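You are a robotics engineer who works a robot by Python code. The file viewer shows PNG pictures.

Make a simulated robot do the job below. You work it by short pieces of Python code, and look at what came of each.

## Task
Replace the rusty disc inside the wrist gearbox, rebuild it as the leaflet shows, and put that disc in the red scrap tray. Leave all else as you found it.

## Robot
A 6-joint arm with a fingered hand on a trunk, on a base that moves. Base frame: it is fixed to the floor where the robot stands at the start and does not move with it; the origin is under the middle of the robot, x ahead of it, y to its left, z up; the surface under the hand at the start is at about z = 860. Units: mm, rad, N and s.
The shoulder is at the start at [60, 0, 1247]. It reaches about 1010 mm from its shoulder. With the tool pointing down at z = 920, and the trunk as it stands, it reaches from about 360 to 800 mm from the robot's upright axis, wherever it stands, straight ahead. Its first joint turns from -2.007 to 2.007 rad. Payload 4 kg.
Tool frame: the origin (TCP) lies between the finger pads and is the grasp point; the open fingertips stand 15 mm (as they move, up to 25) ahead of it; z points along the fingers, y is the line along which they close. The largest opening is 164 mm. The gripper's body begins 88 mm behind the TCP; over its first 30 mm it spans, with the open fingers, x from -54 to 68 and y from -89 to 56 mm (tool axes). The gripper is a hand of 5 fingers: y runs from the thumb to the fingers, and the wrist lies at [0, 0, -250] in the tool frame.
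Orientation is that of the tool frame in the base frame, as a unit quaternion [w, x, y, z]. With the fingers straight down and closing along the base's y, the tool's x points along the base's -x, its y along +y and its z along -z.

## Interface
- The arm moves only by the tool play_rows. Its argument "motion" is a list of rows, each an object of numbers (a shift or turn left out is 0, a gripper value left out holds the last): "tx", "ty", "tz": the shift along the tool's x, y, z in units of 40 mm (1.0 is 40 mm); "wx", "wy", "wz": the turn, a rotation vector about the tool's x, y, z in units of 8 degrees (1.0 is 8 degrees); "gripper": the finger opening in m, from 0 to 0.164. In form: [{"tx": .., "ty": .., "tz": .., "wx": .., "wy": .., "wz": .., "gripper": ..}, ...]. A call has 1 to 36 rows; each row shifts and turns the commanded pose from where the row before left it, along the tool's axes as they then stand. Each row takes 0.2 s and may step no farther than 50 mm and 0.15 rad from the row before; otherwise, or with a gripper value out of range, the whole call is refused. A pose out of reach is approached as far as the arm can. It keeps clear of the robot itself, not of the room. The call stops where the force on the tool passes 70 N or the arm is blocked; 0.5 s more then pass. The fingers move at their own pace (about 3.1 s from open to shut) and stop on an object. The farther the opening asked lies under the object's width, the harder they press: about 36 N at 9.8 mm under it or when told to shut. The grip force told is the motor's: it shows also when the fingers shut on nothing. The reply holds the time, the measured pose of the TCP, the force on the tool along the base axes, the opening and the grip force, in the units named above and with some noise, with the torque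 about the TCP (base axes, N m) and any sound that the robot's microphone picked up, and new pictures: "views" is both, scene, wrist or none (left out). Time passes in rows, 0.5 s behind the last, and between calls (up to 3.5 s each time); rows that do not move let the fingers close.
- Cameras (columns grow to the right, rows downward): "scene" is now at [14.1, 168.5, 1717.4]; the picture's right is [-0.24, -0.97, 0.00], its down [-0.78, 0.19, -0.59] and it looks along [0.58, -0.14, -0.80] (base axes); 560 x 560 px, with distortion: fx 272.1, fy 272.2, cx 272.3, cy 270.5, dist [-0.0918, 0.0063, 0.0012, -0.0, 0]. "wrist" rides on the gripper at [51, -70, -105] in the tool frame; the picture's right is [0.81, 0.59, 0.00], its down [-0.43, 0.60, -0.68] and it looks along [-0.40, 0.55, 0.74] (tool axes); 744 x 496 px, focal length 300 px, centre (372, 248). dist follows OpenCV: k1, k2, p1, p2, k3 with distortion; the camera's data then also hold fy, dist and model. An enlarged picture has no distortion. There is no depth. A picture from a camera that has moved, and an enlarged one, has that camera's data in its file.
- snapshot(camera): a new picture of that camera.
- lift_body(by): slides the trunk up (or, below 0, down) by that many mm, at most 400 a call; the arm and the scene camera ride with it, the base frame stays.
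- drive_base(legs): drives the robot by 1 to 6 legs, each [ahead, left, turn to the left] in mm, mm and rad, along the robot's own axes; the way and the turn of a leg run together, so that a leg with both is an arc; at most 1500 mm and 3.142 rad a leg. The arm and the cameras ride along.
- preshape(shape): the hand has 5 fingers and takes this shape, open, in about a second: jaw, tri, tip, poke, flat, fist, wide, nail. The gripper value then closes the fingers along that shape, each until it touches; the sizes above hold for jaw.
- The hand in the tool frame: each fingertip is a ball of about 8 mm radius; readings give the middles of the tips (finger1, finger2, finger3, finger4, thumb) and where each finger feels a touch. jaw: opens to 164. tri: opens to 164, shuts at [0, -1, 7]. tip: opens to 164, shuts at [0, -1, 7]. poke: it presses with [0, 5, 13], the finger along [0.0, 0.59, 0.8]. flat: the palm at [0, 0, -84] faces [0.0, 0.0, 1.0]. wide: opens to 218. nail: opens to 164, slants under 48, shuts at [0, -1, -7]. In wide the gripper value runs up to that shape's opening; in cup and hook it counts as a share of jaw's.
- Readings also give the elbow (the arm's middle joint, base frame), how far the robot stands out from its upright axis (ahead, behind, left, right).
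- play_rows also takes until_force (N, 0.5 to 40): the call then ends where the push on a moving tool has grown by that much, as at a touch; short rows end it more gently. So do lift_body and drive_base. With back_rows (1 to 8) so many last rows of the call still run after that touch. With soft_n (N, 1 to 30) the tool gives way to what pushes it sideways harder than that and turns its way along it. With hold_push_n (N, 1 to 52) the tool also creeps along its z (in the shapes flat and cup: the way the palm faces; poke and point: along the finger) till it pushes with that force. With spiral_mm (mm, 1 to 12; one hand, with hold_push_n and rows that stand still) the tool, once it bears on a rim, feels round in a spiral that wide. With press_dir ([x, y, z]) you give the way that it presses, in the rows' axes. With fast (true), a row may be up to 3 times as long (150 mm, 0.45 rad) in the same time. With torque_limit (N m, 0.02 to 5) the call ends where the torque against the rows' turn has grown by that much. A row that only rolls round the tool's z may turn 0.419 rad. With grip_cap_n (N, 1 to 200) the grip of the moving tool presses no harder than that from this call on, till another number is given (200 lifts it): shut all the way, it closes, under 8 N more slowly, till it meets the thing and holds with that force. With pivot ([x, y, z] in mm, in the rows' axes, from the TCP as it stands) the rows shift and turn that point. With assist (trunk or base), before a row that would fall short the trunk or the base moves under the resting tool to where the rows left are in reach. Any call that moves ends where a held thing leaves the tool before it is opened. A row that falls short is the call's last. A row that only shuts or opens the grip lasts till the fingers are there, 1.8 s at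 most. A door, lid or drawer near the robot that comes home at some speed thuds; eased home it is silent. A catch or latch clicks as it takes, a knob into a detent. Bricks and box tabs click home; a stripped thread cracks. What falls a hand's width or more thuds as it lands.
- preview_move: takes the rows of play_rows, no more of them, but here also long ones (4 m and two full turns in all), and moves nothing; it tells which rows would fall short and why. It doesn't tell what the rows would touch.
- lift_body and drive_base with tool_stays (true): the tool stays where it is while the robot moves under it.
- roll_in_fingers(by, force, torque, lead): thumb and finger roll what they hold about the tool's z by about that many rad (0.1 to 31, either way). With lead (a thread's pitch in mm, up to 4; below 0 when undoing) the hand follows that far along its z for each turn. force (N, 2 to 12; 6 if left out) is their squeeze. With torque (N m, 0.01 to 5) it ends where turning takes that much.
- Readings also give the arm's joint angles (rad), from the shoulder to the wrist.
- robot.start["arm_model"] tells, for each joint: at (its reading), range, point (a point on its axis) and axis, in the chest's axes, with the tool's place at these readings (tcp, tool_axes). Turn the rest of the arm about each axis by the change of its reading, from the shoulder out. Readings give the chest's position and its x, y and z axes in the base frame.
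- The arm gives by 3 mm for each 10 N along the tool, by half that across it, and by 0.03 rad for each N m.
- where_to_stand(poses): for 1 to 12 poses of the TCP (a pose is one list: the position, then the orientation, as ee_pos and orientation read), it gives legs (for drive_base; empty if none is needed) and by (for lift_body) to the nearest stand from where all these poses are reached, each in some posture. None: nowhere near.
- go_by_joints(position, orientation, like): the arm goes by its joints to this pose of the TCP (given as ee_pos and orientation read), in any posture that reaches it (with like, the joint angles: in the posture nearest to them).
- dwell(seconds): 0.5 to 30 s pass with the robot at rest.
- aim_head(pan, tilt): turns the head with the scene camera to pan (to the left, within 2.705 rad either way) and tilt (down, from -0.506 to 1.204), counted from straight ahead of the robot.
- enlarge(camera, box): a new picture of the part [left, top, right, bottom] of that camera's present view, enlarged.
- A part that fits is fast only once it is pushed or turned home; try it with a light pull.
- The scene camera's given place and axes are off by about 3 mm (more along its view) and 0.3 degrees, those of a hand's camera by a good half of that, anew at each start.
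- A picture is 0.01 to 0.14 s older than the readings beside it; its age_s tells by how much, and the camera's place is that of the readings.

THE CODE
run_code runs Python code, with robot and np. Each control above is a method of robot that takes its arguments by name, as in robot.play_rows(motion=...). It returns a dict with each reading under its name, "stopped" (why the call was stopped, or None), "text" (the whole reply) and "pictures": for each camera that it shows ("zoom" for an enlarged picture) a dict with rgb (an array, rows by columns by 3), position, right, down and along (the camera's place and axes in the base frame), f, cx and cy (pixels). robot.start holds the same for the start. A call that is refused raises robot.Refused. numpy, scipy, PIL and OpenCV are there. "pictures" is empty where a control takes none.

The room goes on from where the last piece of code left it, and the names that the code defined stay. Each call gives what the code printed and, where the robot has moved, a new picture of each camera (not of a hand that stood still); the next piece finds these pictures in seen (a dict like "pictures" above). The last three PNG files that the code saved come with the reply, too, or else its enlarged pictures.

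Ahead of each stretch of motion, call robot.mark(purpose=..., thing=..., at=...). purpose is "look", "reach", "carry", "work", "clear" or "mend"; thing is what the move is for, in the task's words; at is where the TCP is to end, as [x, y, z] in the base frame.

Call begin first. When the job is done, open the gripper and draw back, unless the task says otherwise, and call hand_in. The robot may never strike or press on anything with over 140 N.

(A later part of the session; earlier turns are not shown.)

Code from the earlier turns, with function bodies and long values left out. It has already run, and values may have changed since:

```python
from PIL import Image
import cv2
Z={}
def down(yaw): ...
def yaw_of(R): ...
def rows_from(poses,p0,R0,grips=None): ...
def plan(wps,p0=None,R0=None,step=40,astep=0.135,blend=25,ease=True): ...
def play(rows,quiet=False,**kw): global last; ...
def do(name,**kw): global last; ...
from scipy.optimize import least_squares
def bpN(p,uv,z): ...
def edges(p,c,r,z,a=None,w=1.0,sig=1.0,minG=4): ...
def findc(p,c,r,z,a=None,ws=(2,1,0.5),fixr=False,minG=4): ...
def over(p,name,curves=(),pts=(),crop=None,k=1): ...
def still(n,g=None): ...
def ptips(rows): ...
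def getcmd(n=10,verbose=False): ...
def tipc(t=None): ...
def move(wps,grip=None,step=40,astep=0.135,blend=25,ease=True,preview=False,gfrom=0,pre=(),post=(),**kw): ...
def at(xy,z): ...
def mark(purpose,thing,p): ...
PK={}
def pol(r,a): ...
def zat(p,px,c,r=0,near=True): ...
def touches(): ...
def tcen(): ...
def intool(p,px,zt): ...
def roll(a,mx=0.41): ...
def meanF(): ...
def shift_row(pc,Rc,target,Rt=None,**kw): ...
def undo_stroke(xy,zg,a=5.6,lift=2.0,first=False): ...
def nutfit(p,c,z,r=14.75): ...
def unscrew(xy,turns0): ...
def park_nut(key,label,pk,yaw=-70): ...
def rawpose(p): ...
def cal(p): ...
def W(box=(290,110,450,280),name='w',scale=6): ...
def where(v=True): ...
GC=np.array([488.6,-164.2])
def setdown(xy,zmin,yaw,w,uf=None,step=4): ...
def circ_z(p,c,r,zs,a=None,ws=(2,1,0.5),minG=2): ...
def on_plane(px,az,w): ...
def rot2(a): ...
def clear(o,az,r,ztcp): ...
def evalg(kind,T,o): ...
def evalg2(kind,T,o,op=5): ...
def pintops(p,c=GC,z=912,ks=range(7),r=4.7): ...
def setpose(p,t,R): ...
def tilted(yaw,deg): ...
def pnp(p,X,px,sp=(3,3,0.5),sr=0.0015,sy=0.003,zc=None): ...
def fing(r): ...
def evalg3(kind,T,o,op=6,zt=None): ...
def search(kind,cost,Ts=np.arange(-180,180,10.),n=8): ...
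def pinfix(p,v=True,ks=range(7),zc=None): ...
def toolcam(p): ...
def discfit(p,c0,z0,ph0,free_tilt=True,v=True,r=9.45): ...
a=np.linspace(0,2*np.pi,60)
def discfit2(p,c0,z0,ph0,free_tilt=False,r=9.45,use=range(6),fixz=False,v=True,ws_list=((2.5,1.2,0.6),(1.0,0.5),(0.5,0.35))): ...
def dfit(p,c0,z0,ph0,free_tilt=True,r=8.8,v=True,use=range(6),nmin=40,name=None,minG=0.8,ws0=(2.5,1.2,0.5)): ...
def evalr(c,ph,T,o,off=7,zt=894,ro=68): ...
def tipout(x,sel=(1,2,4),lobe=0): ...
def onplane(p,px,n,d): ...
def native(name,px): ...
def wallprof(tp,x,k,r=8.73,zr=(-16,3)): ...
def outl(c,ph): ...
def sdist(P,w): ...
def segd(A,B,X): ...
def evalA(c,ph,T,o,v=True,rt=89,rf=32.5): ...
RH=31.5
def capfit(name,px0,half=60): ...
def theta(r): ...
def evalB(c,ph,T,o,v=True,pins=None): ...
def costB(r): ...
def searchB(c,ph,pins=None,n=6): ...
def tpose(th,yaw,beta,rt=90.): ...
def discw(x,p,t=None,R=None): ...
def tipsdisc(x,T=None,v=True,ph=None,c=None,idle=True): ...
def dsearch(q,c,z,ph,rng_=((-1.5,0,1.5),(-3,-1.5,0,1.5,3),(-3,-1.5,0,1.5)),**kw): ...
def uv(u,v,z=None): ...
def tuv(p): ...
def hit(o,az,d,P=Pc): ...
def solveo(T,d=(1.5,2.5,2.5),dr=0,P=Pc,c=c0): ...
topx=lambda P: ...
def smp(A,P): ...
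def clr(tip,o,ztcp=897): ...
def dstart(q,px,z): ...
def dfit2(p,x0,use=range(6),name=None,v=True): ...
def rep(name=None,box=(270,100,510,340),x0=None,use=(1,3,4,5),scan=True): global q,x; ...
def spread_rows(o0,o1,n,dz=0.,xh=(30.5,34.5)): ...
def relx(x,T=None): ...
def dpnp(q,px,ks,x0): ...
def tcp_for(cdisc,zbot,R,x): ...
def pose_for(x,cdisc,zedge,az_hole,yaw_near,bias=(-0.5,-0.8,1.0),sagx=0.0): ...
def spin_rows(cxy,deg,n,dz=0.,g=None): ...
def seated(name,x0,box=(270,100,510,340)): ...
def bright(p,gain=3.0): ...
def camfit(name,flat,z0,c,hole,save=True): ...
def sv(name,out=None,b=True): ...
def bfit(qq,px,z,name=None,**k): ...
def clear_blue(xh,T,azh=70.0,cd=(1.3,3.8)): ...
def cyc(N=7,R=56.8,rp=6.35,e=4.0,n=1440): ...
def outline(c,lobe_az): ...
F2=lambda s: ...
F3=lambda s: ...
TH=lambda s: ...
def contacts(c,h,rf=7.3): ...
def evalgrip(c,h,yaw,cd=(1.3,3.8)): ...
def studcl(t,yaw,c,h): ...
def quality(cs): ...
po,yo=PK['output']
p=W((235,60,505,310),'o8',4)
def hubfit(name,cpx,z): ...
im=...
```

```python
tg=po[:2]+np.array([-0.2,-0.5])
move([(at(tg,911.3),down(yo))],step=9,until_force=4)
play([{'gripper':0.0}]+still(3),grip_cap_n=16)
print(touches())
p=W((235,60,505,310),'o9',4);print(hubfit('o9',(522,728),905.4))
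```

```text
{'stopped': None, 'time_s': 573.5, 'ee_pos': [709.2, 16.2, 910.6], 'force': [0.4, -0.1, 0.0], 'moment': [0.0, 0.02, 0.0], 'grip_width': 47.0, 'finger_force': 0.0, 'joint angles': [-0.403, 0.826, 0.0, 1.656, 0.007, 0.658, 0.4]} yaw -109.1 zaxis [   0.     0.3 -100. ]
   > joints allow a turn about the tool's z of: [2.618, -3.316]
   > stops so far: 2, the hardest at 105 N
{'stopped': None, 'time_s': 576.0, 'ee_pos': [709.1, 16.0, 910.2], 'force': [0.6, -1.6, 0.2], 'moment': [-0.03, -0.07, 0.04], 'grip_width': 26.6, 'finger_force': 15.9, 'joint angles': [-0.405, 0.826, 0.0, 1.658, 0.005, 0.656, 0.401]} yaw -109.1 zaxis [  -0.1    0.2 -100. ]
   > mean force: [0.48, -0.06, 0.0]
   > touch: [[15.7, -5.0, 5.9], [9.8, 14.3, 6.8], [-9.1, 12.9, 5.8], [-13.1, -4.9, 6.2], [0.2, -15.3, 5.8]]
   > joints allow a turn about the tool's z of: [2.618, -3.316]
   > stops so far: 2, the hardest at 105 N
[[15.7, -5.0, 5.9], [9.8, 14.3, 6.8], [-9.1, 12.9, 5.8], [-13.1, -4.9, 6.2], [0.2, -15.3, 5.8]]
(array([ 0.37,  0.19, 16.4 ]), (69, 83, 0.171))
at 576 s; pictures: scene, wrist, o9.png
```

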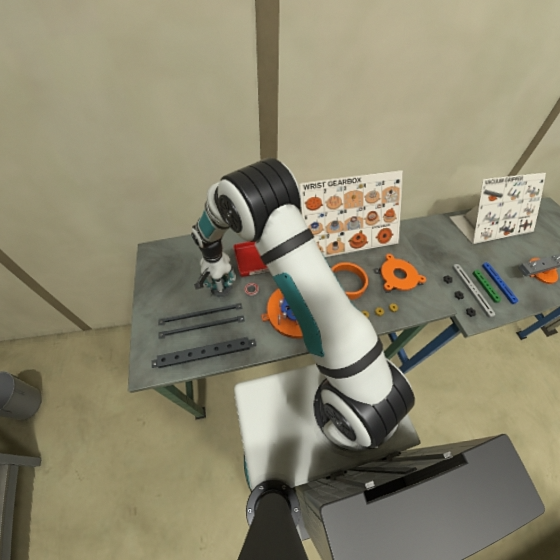

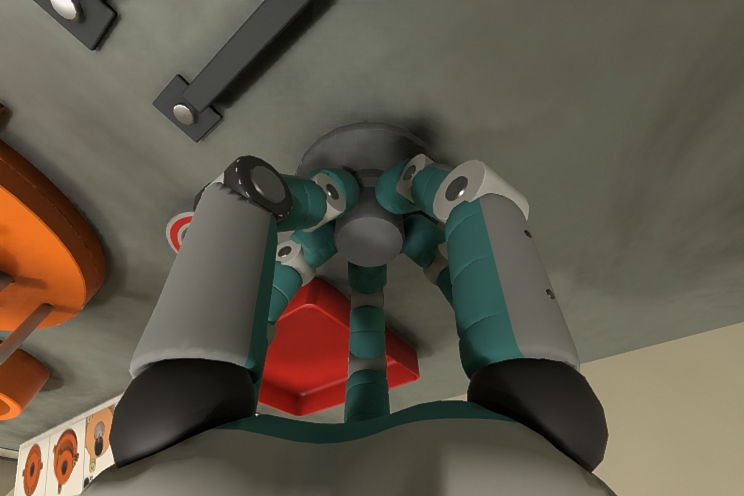

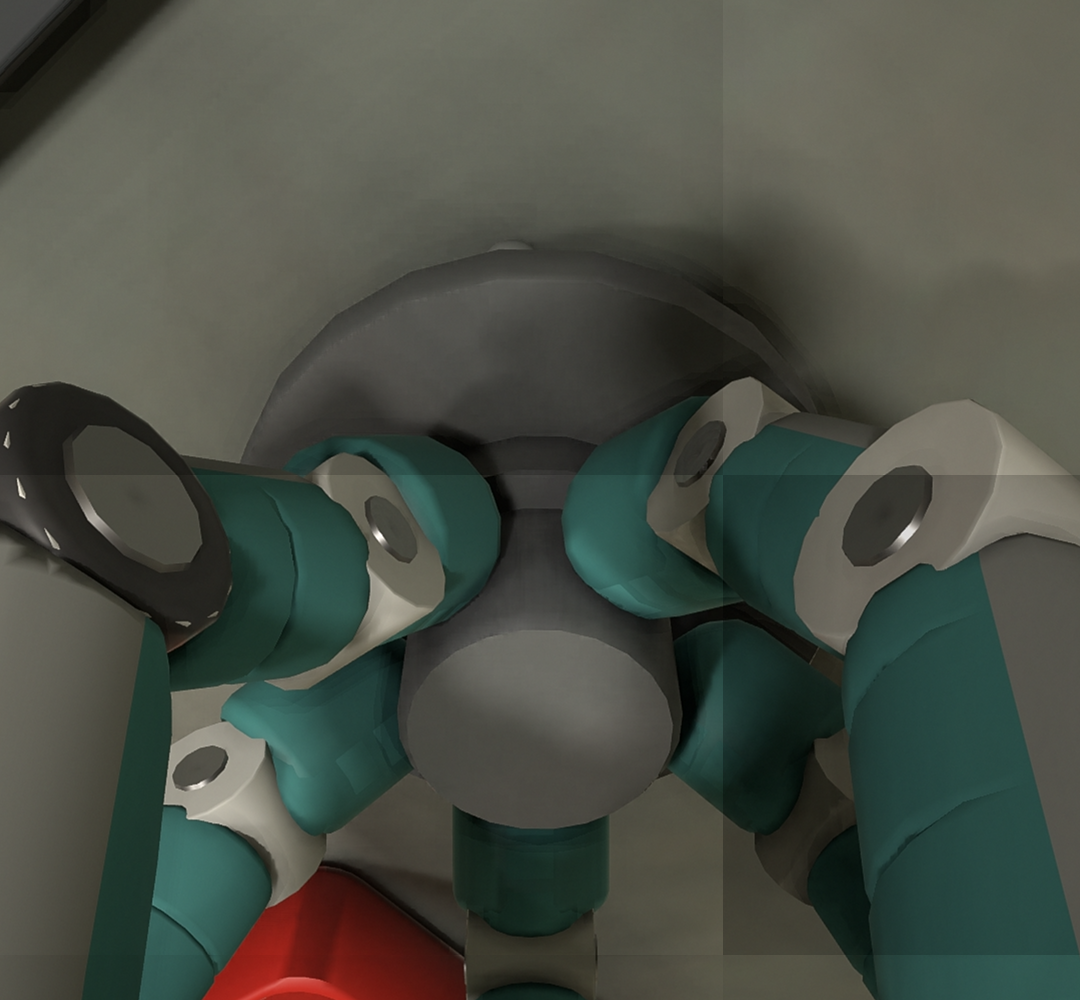

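```python
pc,Rc,_=getcmd()
YO=-111.6
tg=GC-rot2(YO)@np.array([-0.9,0.0])+[0,0.8]
mark('carry','output flange',at(tg,935))
ps1,p0,R0=plan([(at(pc,921),Rc)],pc,Rc,step=5,ease=False)
ps2,_,_=plan([(at(pc,995),Rc),(at(tg,995),down(YO)),(at(tg,975),down(YO))],ps1[-1][0],ps1[-1][1],step=26,blend=20)
ps3,_,_=plan([(at(tg,958),down(YO))],ps2[-1][0],ps2[-1][1],step=7)
play(rows_from(ps1+ps2+ps3,p0,R0)+still(2))
print(touches())
p=W((235,40,505,290),'o10',4);pp=pinfix(p)
```

```text
{'stopped': None, 'time_s': 581.3, 'ee_pos': [487.1, -164.7, 959.2], 'force': [-1.2, 0.8, -5.1], 'moment': [-0.01, 0.01, 0.01], 'grip_width': 26.6, 'finger_force': 16.2, 'joint angles': [0.049, 0.375, 0.0, 2.335, -0.014, 0.433, 0.007]} yaw -111.6 zaxis [  -0.5   -0.6 -100. ]
   > mean force: [0.03, -0.04, -5.35]
   > touch: [[15.3, -5.7, 6.2], [10.1, 14.3, 6.7], [-9.3, 13.0, 6.5], [-14.2, -5.3, 7.0], [0.6, -14.6, 6.3]]
   > joints allow a turn about the tool's z of: [2.967, -2.967]
   > stops so far: 2, the hardest at 105 N
[[15.3, -5.7, 6.2], [10.1, 14.3, 6.7], [-9.3, 13.0, 6.5], [-14.2, -5.3, 7.0], [0.6, -14.6, 6.3]]
pinfix n=3 rms 0.09 [ 486.72 -164.83  959.32] rel [-1.88 -0.63] yaw -111.47 tilt [-0.4  -0.48] moved [-0.14  0.65  0.21]
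at 581 s; pictures: scene, wrist, o10.png
```

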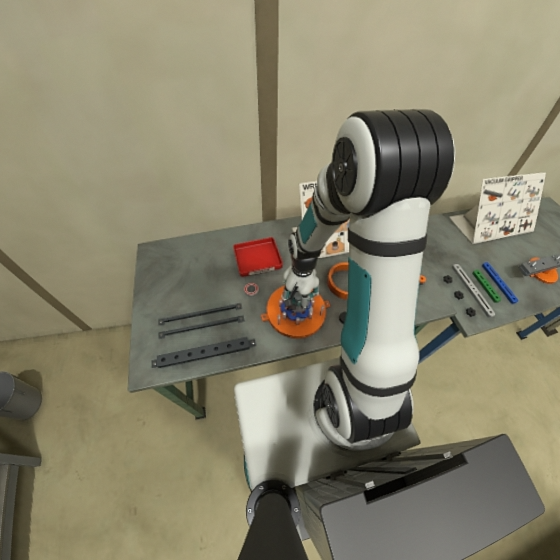

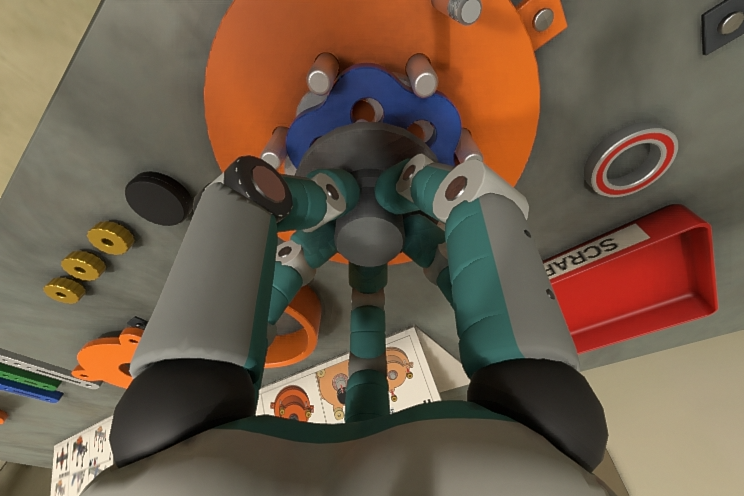

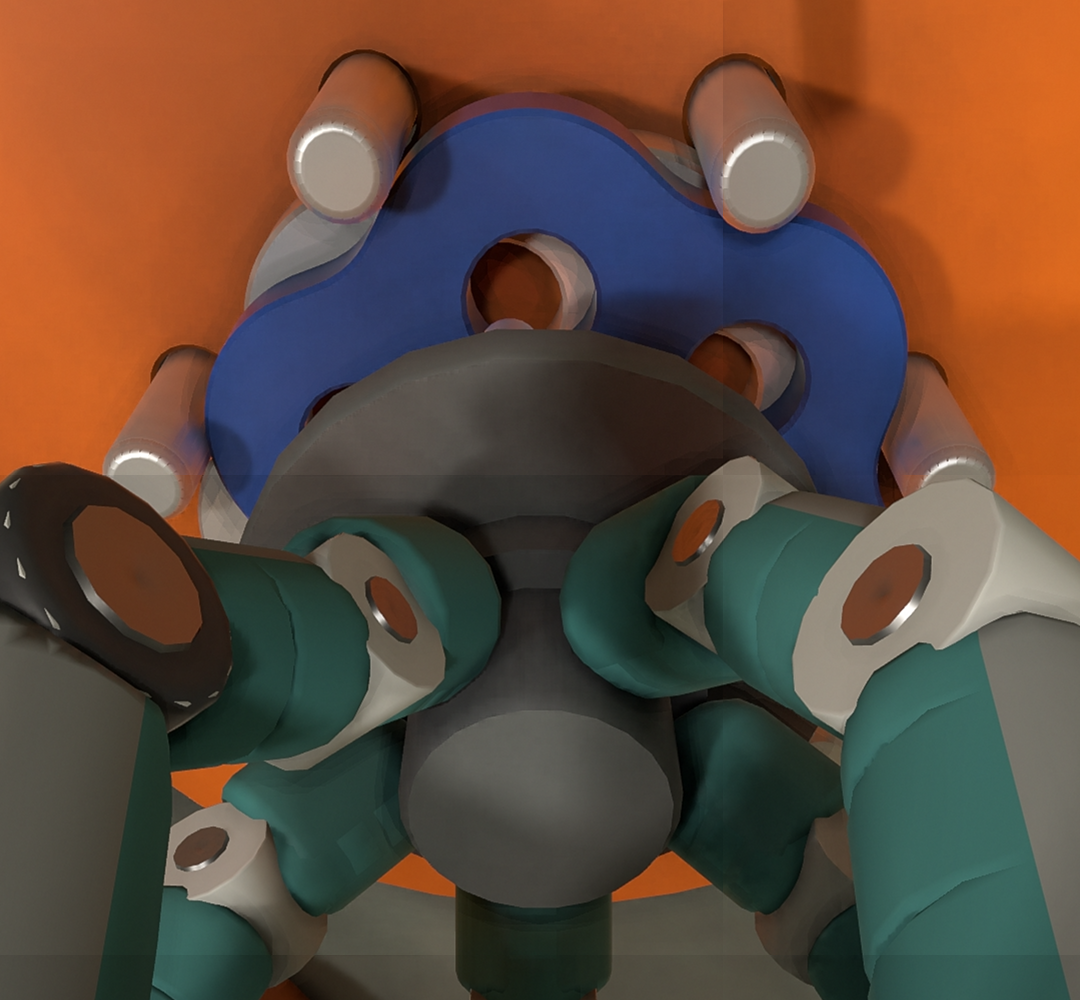

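```python
def edge_pts(qq,c,r,z,az,w,minG=0.6):
    return edges(qq,np.array(c),r,z,np.array(az,float),w,minG=minG)
def ofit(name,zt0,c0=(0,0),Rh=None,Rf=None,H=41.0,save=None,azf=np.arange(-185,-62,2.)):
    qq=bright(toolcam(Z[name]))
    x=np.array([c0[0],c0[1],zt0,c0[0],c0[1]],float);rh=Rh or 15.5;rf=Rf or 41.
    for w in (2.5,1.2,0.7,0.5):
        e1=edge_pts(qq,x[:2],rh,x[2],np.arange(0,360,3.),min(w,1.0))
        e2=edge_pts(qq,x[3:5],rf,x[2]-H,azf,w)
        def f(y):
            a1=np.linalg.norm(bpN(qq,e1,y[2])[:,:2]-y[:2],axis=1)-(Rh or y[5])
            a2=np.linalg.norm(bpN(qq,e2,y[2]-H)[:,:2]-y[3:5],axis=1)-(Rf or y[6])
            pri=[(y[2]-zt0)*(0.01 if Rh else 10),(y[5]-15.5)*0.01,(y[6]-41)*0.01]
            if not Rf: pri+=list((y[3:5]-y[:2])*3)
            return np.r_[a1,a2,pri]
        s=least_squares(f,np.r_[x,rh,rf],loss='cauchy',f_scale=0.2);x=s.x[:5];rh=Rh or s.x[5];rf=Rf or s.x[6]
    if save: over(qq,save,pts=[e1,e2],curves=[np.c_[x[:2]+rh*np.c_[np.cos(a),np.sin(a)],0*a+x[2]],np.c_[x[3:5]+rf*np.c_[np.cos(a),np.sin(a)],0*a+x[2]-H]])
    print(name,x,rh,rf,len(e1),len(e2),np.median(np.abs(s.fun)));return x,rh,rf
x8,rh,rf=ofit('o8',877.9,(1.8,-0.1),save='t1',azf=np.arange(-185,-62,2.))
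x7,_,_=ofit('o7',905.4,(0.4,-0.6),save='t2',azf=np.arange(-165,-85,2.))
x10,_,_=ofit('o10',906.4,(-0.5,0.2),save='t3')
```

```text
o8 [  1.38   0.35 877.9    2.63   2.  ] 14.781447865737887 40.52572648659178 109 62 0.07487251053182842
o7 [  0.39  -0.62 905.4    0.38  -0.6 ] 15.335726630579149 39.99863449675696 99 38 0.11917992664376875
o10 [ -0.96   0.93 906.4    0.52   2.52] 14.770589695369406 40.81939857765802 114 62 0.05718585504098961
at 581 s; pictures: t1.png, t2.png, t3.png
```

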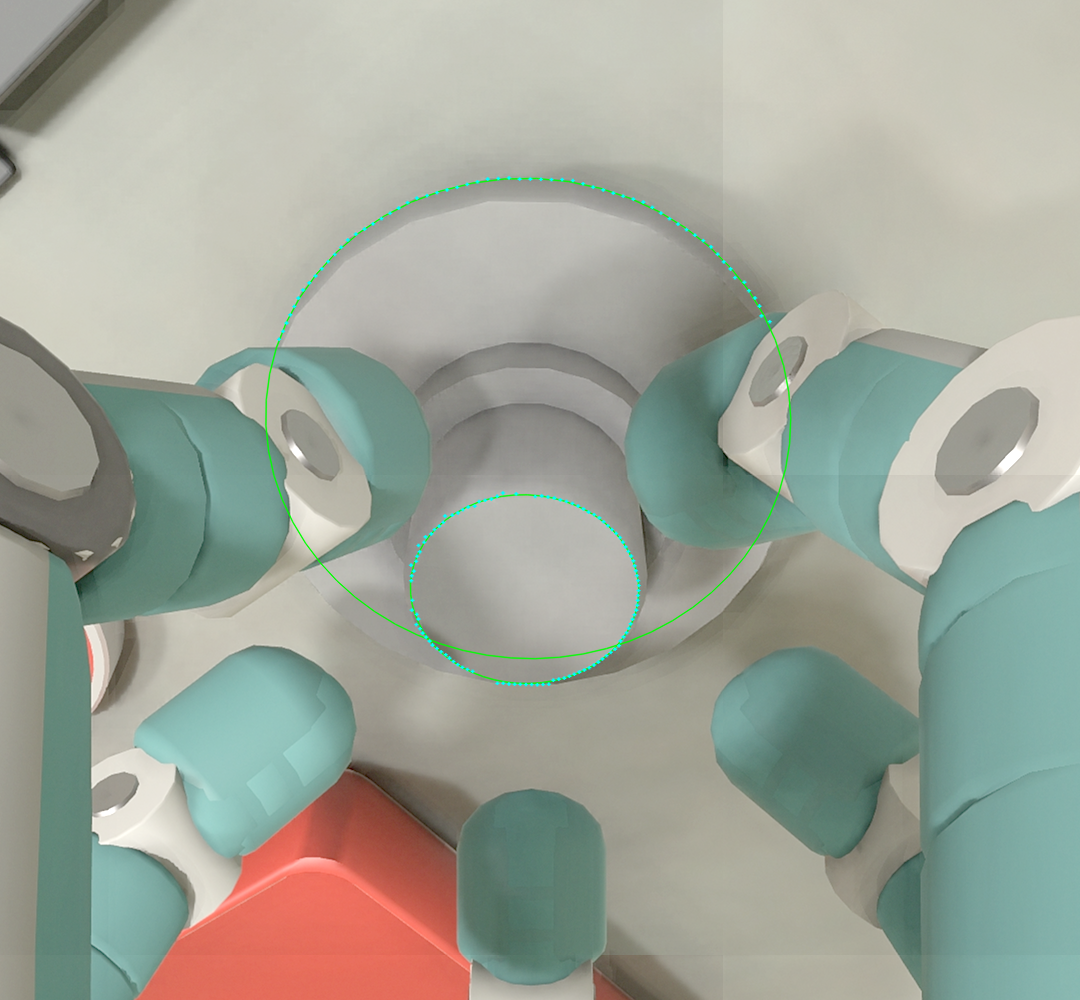

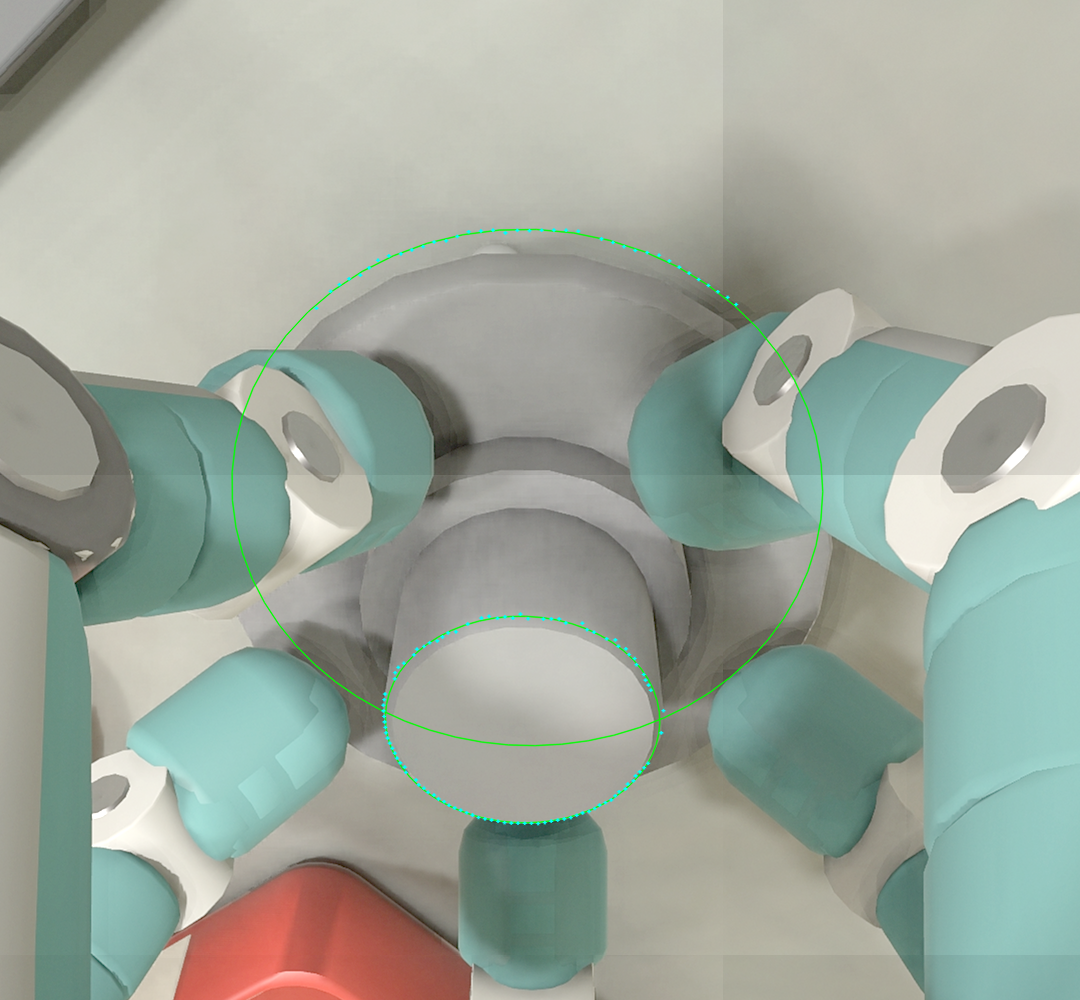

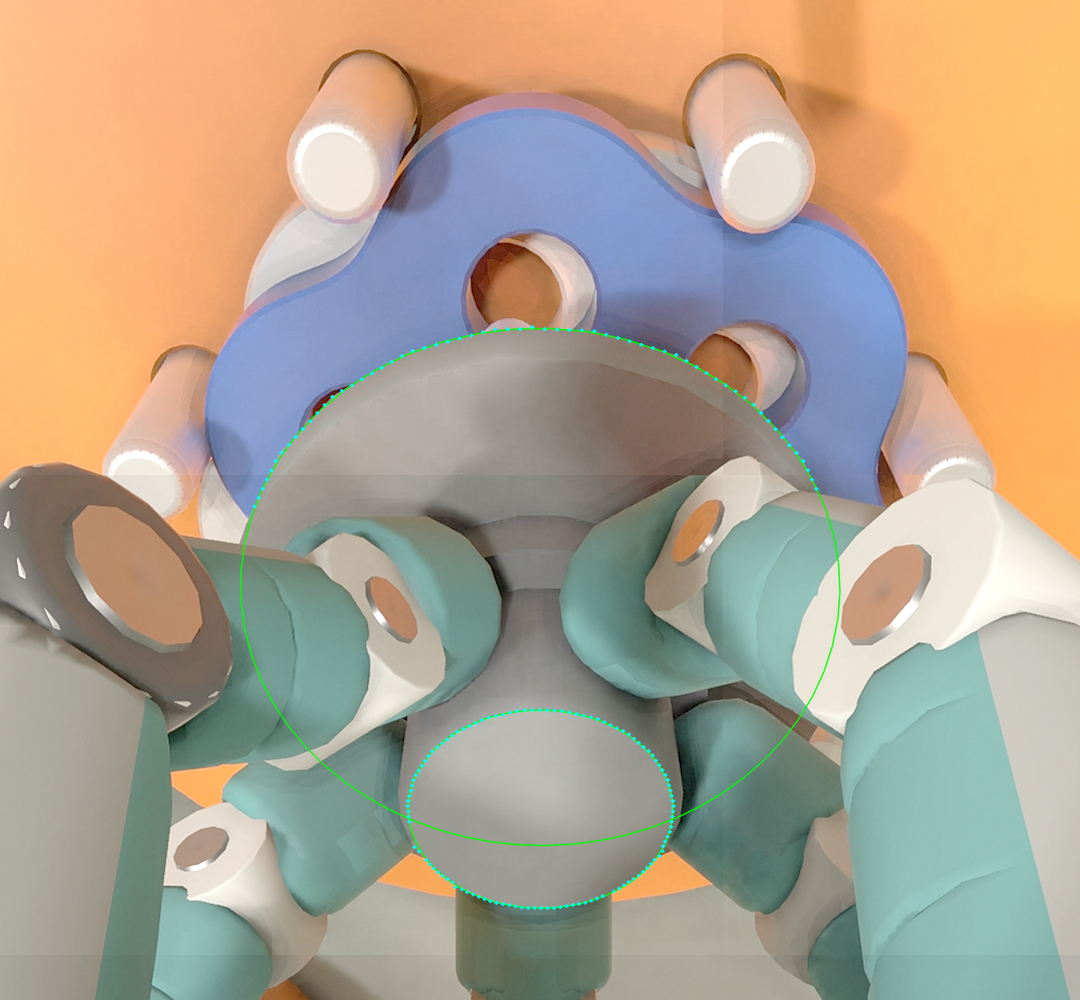

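```python
for H in (37,38,39,40): ofit('o8',877.9,(1.4,0.35),H=H)
print(Z['o8']['true'][1][:,2]*100)
```

```text
o8 [  1.37   0.36 877.9    1.34   0.37] 14.775468739772778 39.66508733932873 112 61 0.0736087913607717
o8 [  1.39   0.36 877.9    1.44   0.37] 14.785347142377708 39.4777497710531 110 62 0.07703683721821619
o8 [  1.38   0.35 877.9    1.92   1.08] 14.782943922873343 39.98729351950219 110 62 0.07512221741871095
o8 [  1.38   0.35 877.9    2.31   1.64] 14.782654997570368 40.35454512139111 110 61 0.07227006733711772
[  -0.15    0.24 -100.  ]
at 581 s; pictures: none, as the robot has not moved
```

```python
x8,_,_=ofit('o8',877.9,(1.4,0.35),Rh=14.78,Rf=39.5,H=38)
x10,_,_=ofit('o10',906.4,(-0.96,0.93),Rh=14.78,Rf=39.5,H=38,save='t3')
x5,_,_=ofit('o5',905.4,(0.4,-0.4),Rh=14.78,Rf=39.5,H=38,save='t2')
def opins(name,x,px,pp):
    qq=toolcam(Z[name]);zb=x[2]-57.7
    cb=x[3:5]+(x[3:5]-x[:2])*(57.7-38)/38*0.6
    P=bpN(qq,np.array(px,float),zb+0.7);d=P[:2]-qq['position'][:2];d/=np.linalg.norm(d)
    # pin centre on the circle RH along the ray's ground track
    ss=np.arange(-2,10,0.02);Q=P[:2]+ss[:,None]*d;i=np.abs(np.linalg.norm(Q-cb,axis=1)-RH).argmin();v=Q[i]-cb
    t,R=pp['true'];M=R@down(0).T;cw=t+M@np.r_[cb,zb-900]
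    az=np.degrees(np.arctan2(v[1],v[0]));print(name,'pin circle centre rel GC',cw[:2]-GC,'z',cw[2],'s',ss[i],'az tool %.2f base %.2f'%(az,(az+yaw_of(R)-40)%60+40));return cw,az
p5=pinfix(Z['o5']);opins('o5',x5,(497,315),p5)
opins('o10',x10,(510,319),pp)
# the blue hole seen in both
for n,p_ in (('o5',p5),('o10',pp)):
    for k in (0,1):
        c=GC+[1.2,3.85]+rot2(71.3+60*(1-k))@[RH,0]
        try:
            xx,uvv,qo=findc(bright(p_),c,9.3,900.4,a=np.arange(0,360,4.),ws=(1.5,0.8,0.5),minG=0.5);print(n,k,xx[:2]-c,xx[2],qo)
        except Exception as e: print(e)
im=np.hstack([cv2.resize(bright(Z[n])['rgb'][210:350,450:610],None,fx=4,fy=4,interpolation=cv2.INTER_CUBIC) for n in ('o5','o10')]);Image.fromarray(im).save('t1.png')
```

```text
o8 [  1.32   0.26 878.07   1.43   0.36] 14.78 39.5 109 62 0.0795250941435457
o10 [ -0.97   0.89 906.45  -0.95   0.5 ] 14.78 39.5 117 62 0.06500306285051849
o5 [  1.81   0.9  903.73   0.96   0.16] 14.78 39.5 119 60 0.10505170113803253
pinfix n=4 rms 0.14 [ 487.18 -163.67  962.9 ] rel [-1.42  0.53] yaw -109.61 tilt [-0.11 -0.07] moved [-1.09  1.12  1.55]
o5 pin circle centre rel GC [-1.78 -0.13] z 908.9272334809373 s 2.520000000000004 az tool -118.49 base 71.90
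o10 pin circle centre rel GC [-1.39 -0.13] z 908.0682833220244 s 2.3400000000000034 az tool -118.96 base 69.57
o5 0 [0.35 0.25] 8.616859637372107 (77, 82, 0.121)
o5 1 [ 0.14 -0.09] 8.577767536024467 (78, 83, 0.115)
o10 0 [-0.36 -0.49] 8.574541448208347 (67, 79, 0.126)
o10 1 [-0.54 -0.28] 8.51346480795987 (68, 75, 0.143)
at 581 s; pictures: t3.png, t2.png, t1.png
```

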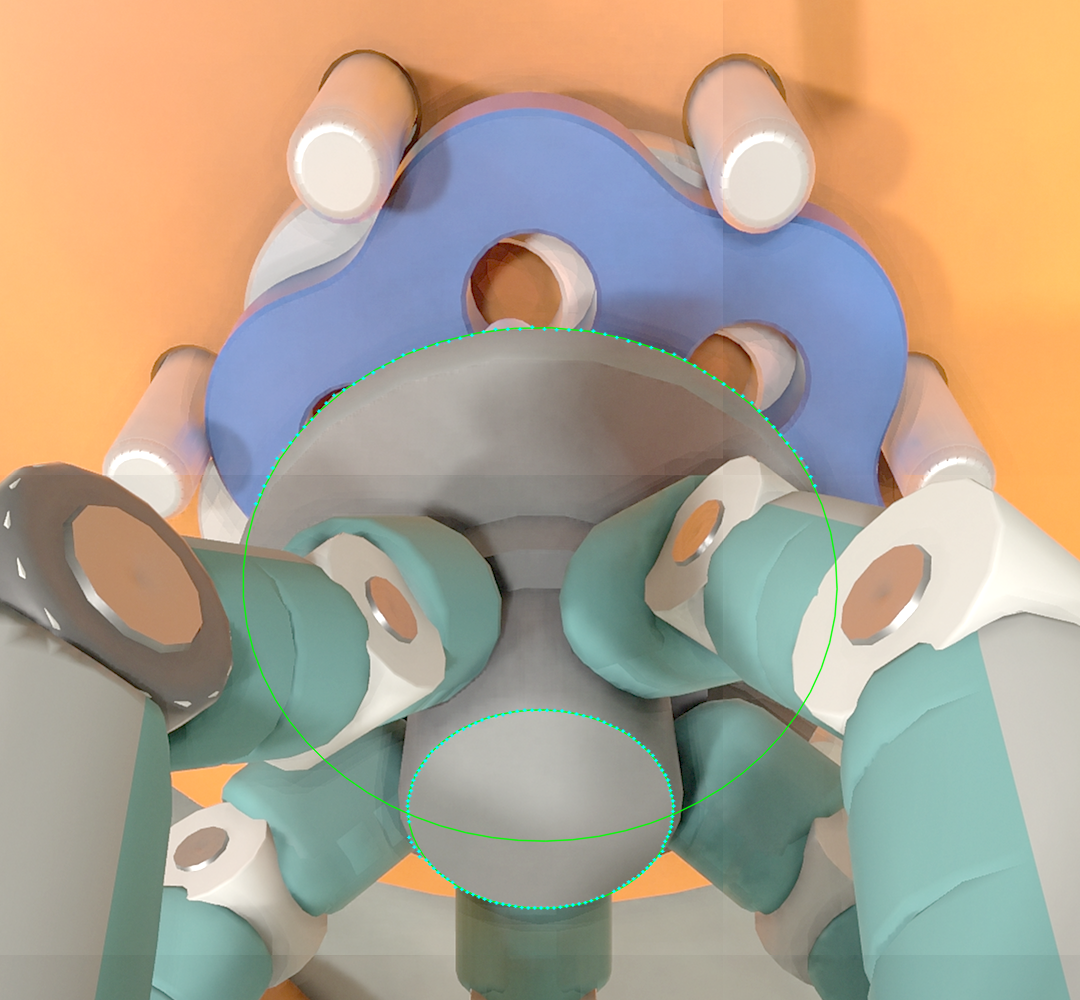

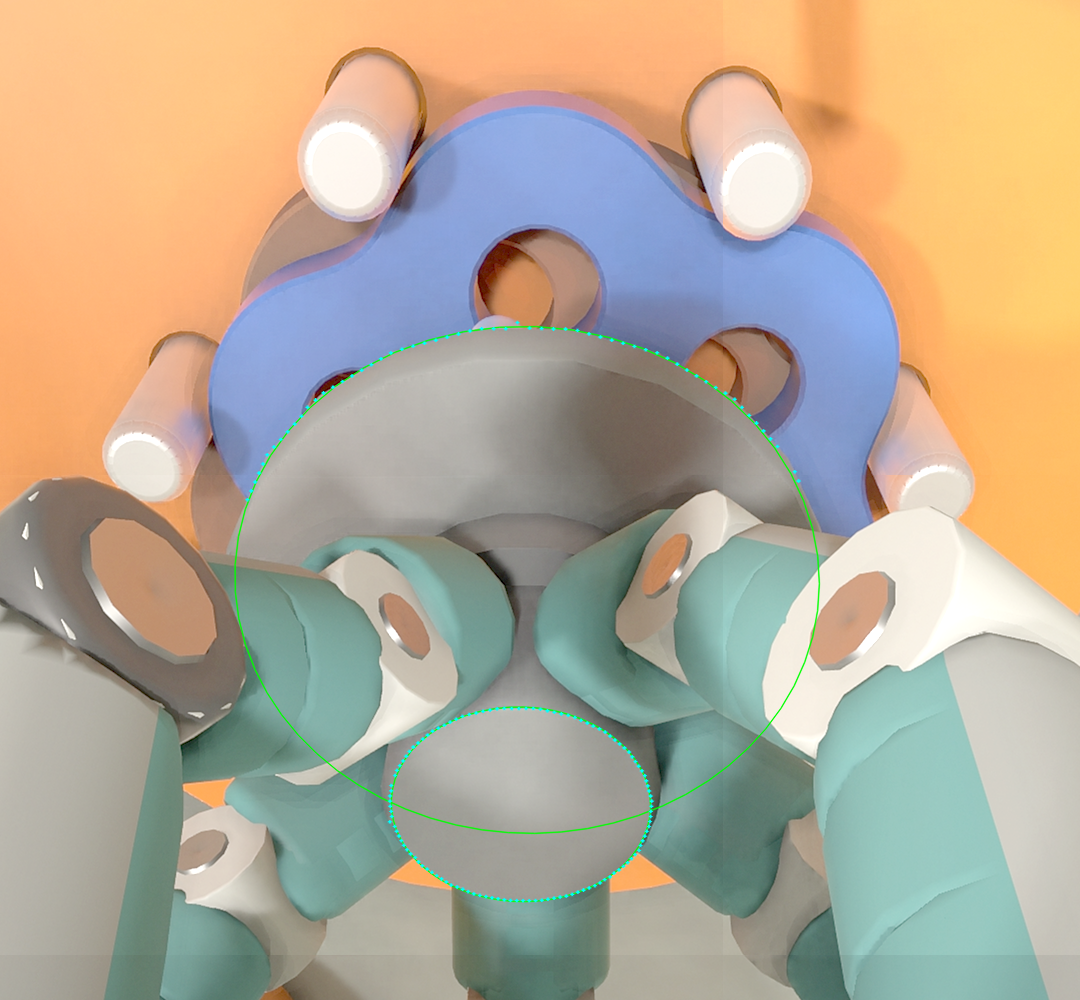

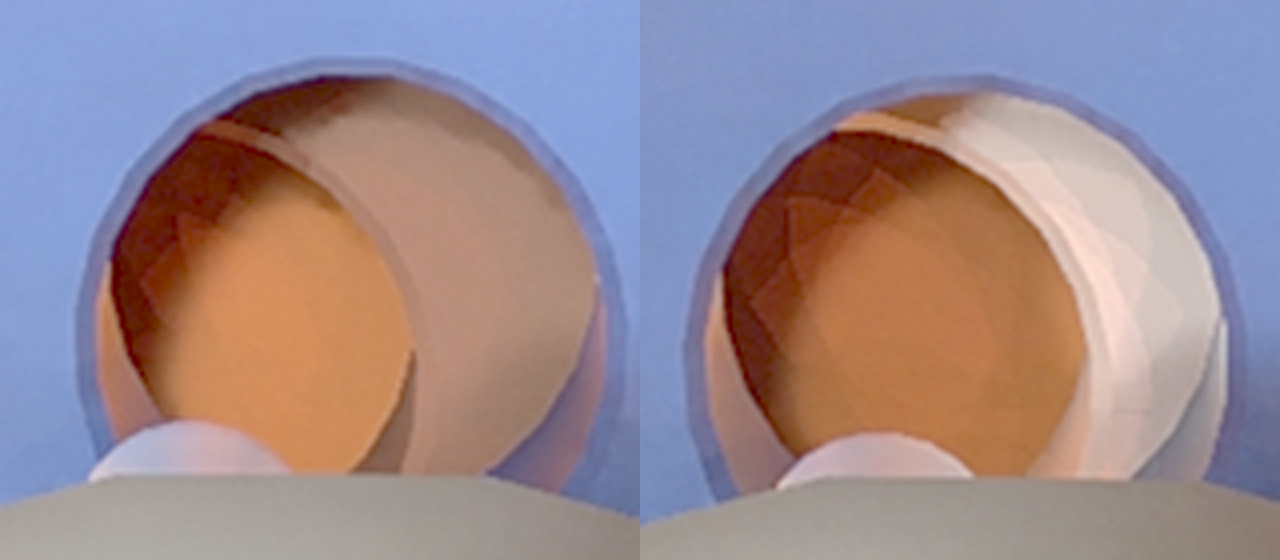

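```python
pc,Rc,_=getcmd(verbose=True)
t2=pc[:2]+[1.1,-0.2];YO=yaw_of(Rc)+1.1
move([(at(t2,954),down(YO)),(at(t2,932),down(YO))],step=3.2,blend=0,until_force=3)
print(touches())
p=W((235,40,505,290),'o11',4);pp=pinfix(p)
x11,_,_=ofit('o11',x10[2],x10[:2],Rh=14.78,Rf=39.5,H=38)
```

```text
cmd [ 488.42 -164.68  958.48] yaw -111.42 z [  -0.2   -0.2 -100. ] rms 0.28 10
{'stopped': "stopped in row 10: the force on the tool changed by as much as was asked; the commanded pose now lies on the row's line, as far along as the tool got", 'time_s': 583.9, 'ee_pos': [489.8, -164.5, 934.0], 'force': [0.2, 1.2, -4.6], 'moment': [0.0, 0.01, 0.02], 'grip_width': 26.4, 'finger_force': 16.1, 'joint angles': [0.051, 0.449, 0.0, 2.323, 0.0, 0.372, -0.024]} yaw -110.5 zaxis [  -0.2   -0.1 -100. ]
   > touch: [[15.1, -5.3, 5.2], [9.8, 13.9, 6.0], [-8.1, 14.1, 5.4], [-14.2, -4.1, 5.8], [1.2, -14.9, 4.9]]
   > joints allow a turn about the tool's z of: [2.967, -2.967]
   > stops so far: 2, the hardest at 105 N
   > stopped in row 10: the force on the tool changed by as much as was asked; the commanded pose now lies on the row's line, as far along as the tool got
[[15.1, -5.3, 5.2], [9.8, 13.9, 6.0], [-8.1, 14.1, 5.4], [-14.2, -4.1, 5.8], [1.2, -14.9, 4.9]]
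pinfix n=2 rms 0.12 [ 488.14 -164.43  934.86] rel [-0.46 -0.23] yaw -110.44 tilt [-0.27  0.01] moved [-1.15 -0.21 -0.85]
o11 [ -1.08   0.66 906.42  -1.09   0.56] 14.78 39.5 117 61 0.057674812340167136
at 584 s; pictures: scene, wrist, o11.png
```

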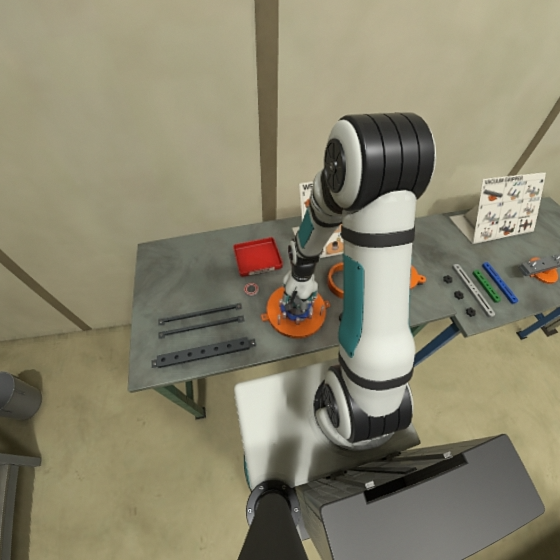

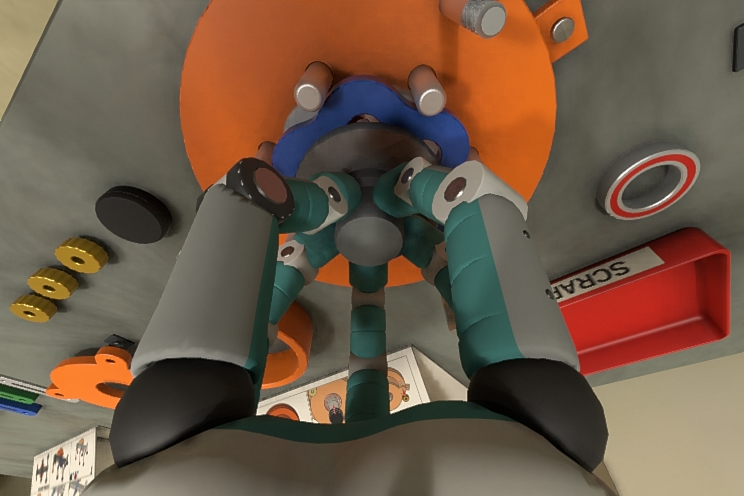

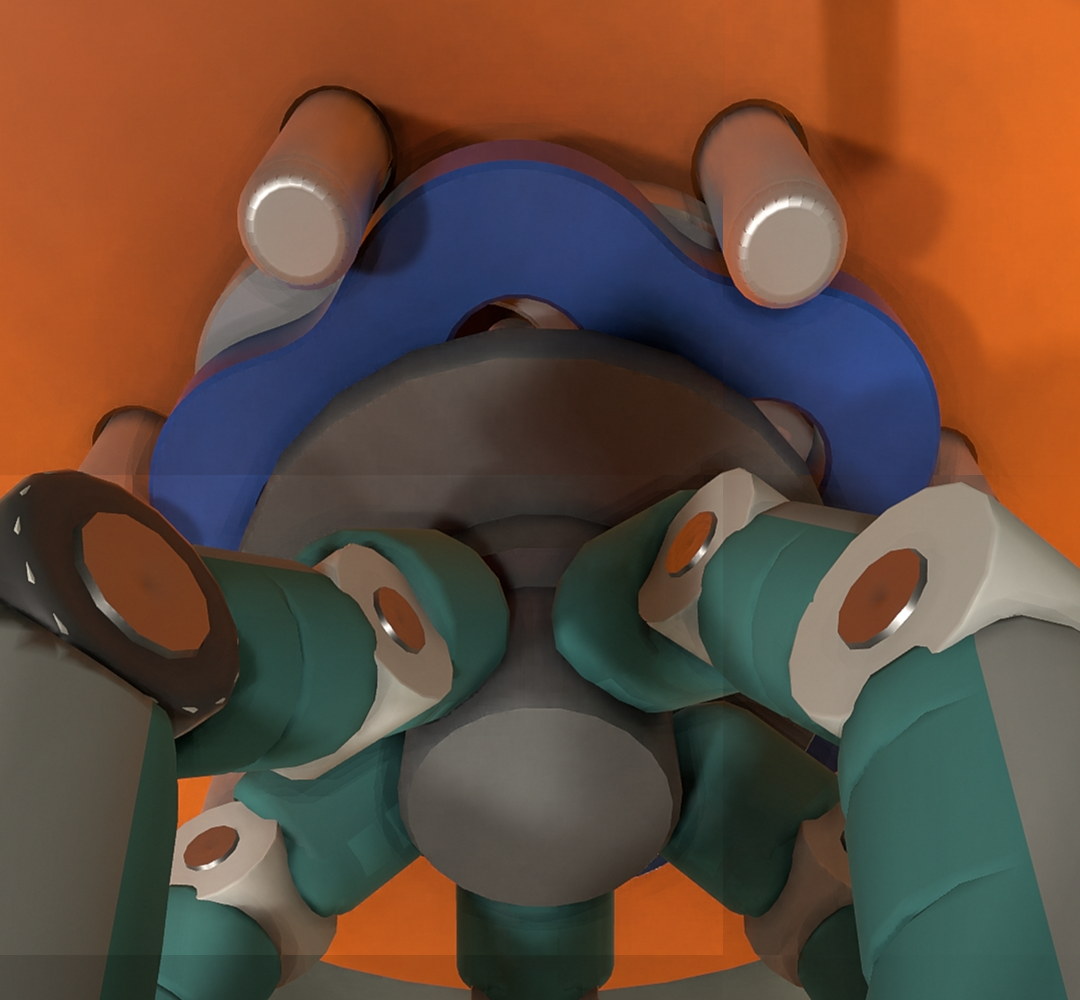

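```python
play([{'tz':1.5/40},{},{}])
p=W((235,40,505,290),'o12',4);pp=pinfix(p)
pbe,ybe=PK['bearing']
mark('clear','output flange',at(GC,975))
play([{'gripper':0.050},{}])
p=W((235,40,505,290),'o13',4);pp=pinfix(p)
x13,_,_=ofit('o13',x11[2],x11[:2],Rh=14.78,Rf=39.5,H=38)
t,R=pp['true'];M=R@down(0).T;print('hub top',t+M@(x13[:3]-[0,0,900])-np.r_[GC,0])
p3=pinfix(Z['o3']);x3,_,_=ofit('o3',905,(1,0),Rh=14.78,Rf=39.5,H=38);t,R=p3['true'];M=R@down(0).T;print('hub top before',t+M@(x3[:3]-[0,0,900])-np.r_[GC,0])
sv('o1',b=False);sv('o2',b=False)
```

```text
{'stopped': None, 'time_s': 584.6, 'ee_pos': [489.8, -164.4, 933.9], 'force': [0.8, -0.9, -2.2], 'moment': [0.0, -0.04, 0.08], 'grip_width': 26.4, 'finger_force': 16.5, 'joint angles': [0.051, 0.449, 0.0, 2.323, 0.0, 0.37, -0.024]} yaw -110.4 zaxis [  -0.2   -0.1 -100. ]
   > mean force: [0.25, 0.13, -1.26]
   > touch: [[15.4, -4.9, 4.9], [9.9, 14.3, 6.3], [-9.2, 12.8, 5.2], [-14.3, -4.5, 6.1], [1.0, -14.8, 3.3]]
   > joints allow a turn about the tool's z of: [2.967, -2.967]
   > stops so far: 2, the hardest at 105 N
pinfix n=2 rms 0.13 [ 488.15 -164.39  934.78] rel [-0.45 -0.19] yaw -110.39 tilt [-0.24  0.  ] moved [-1.14 -0.19 -0.86]
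{'stopped': None, 'time_s': 587.0, 'ee_pos': [489.5, -164.2, 934.2], 'force': [0.9, -0.2, -0.6], 'moment': [-0.02, 0.0, 0.03], 'grip_width': 50.8, 'finger_force': 0.1, 'joint angles': [0.051, 0.449, 0.0, 2.321, 0.002, 0.374, -0.026]} yaw -110.5 zaxis [  -0.3    0.1 -100. ]
   > mean force: [0.11, -0.03, -0.52]
   > joints allow a turn about the tool's z of: [2.967, -2.967]
   > stops so far: 2, the hardest at 105 N
pinfix n=2 rms 0.11 [ 487.89 -164.15  934.96] rel [-0.71  0.05] yaw -110.47 tilt [-0.33  0.13] moved [-1.09 -0.23 -0.84]
o13 [ -1.07   0.73 906.31  -1.03   0.68] 14.78 39.5 115 54 0.055978425282678046
hub top [  0.38   0.79 941.26]
pinfix n=2 rms 0.08 [ 487.42 -162.03  935.16] rel [-1.18  2.17] yaw -109.47 tilt [-0.33 -0.  ] moved [ 0.89  0.05 -0.33]
o3 [  0.93   0.48 905.78   0.97   0.43] 14.78 39.5 117 59 0.06271515784791859
hub top before [ -1.02   1.12 940.94]
at 587 s; pictures: scene, wrist, o13.png, o1_v.png, o2_v.png
```

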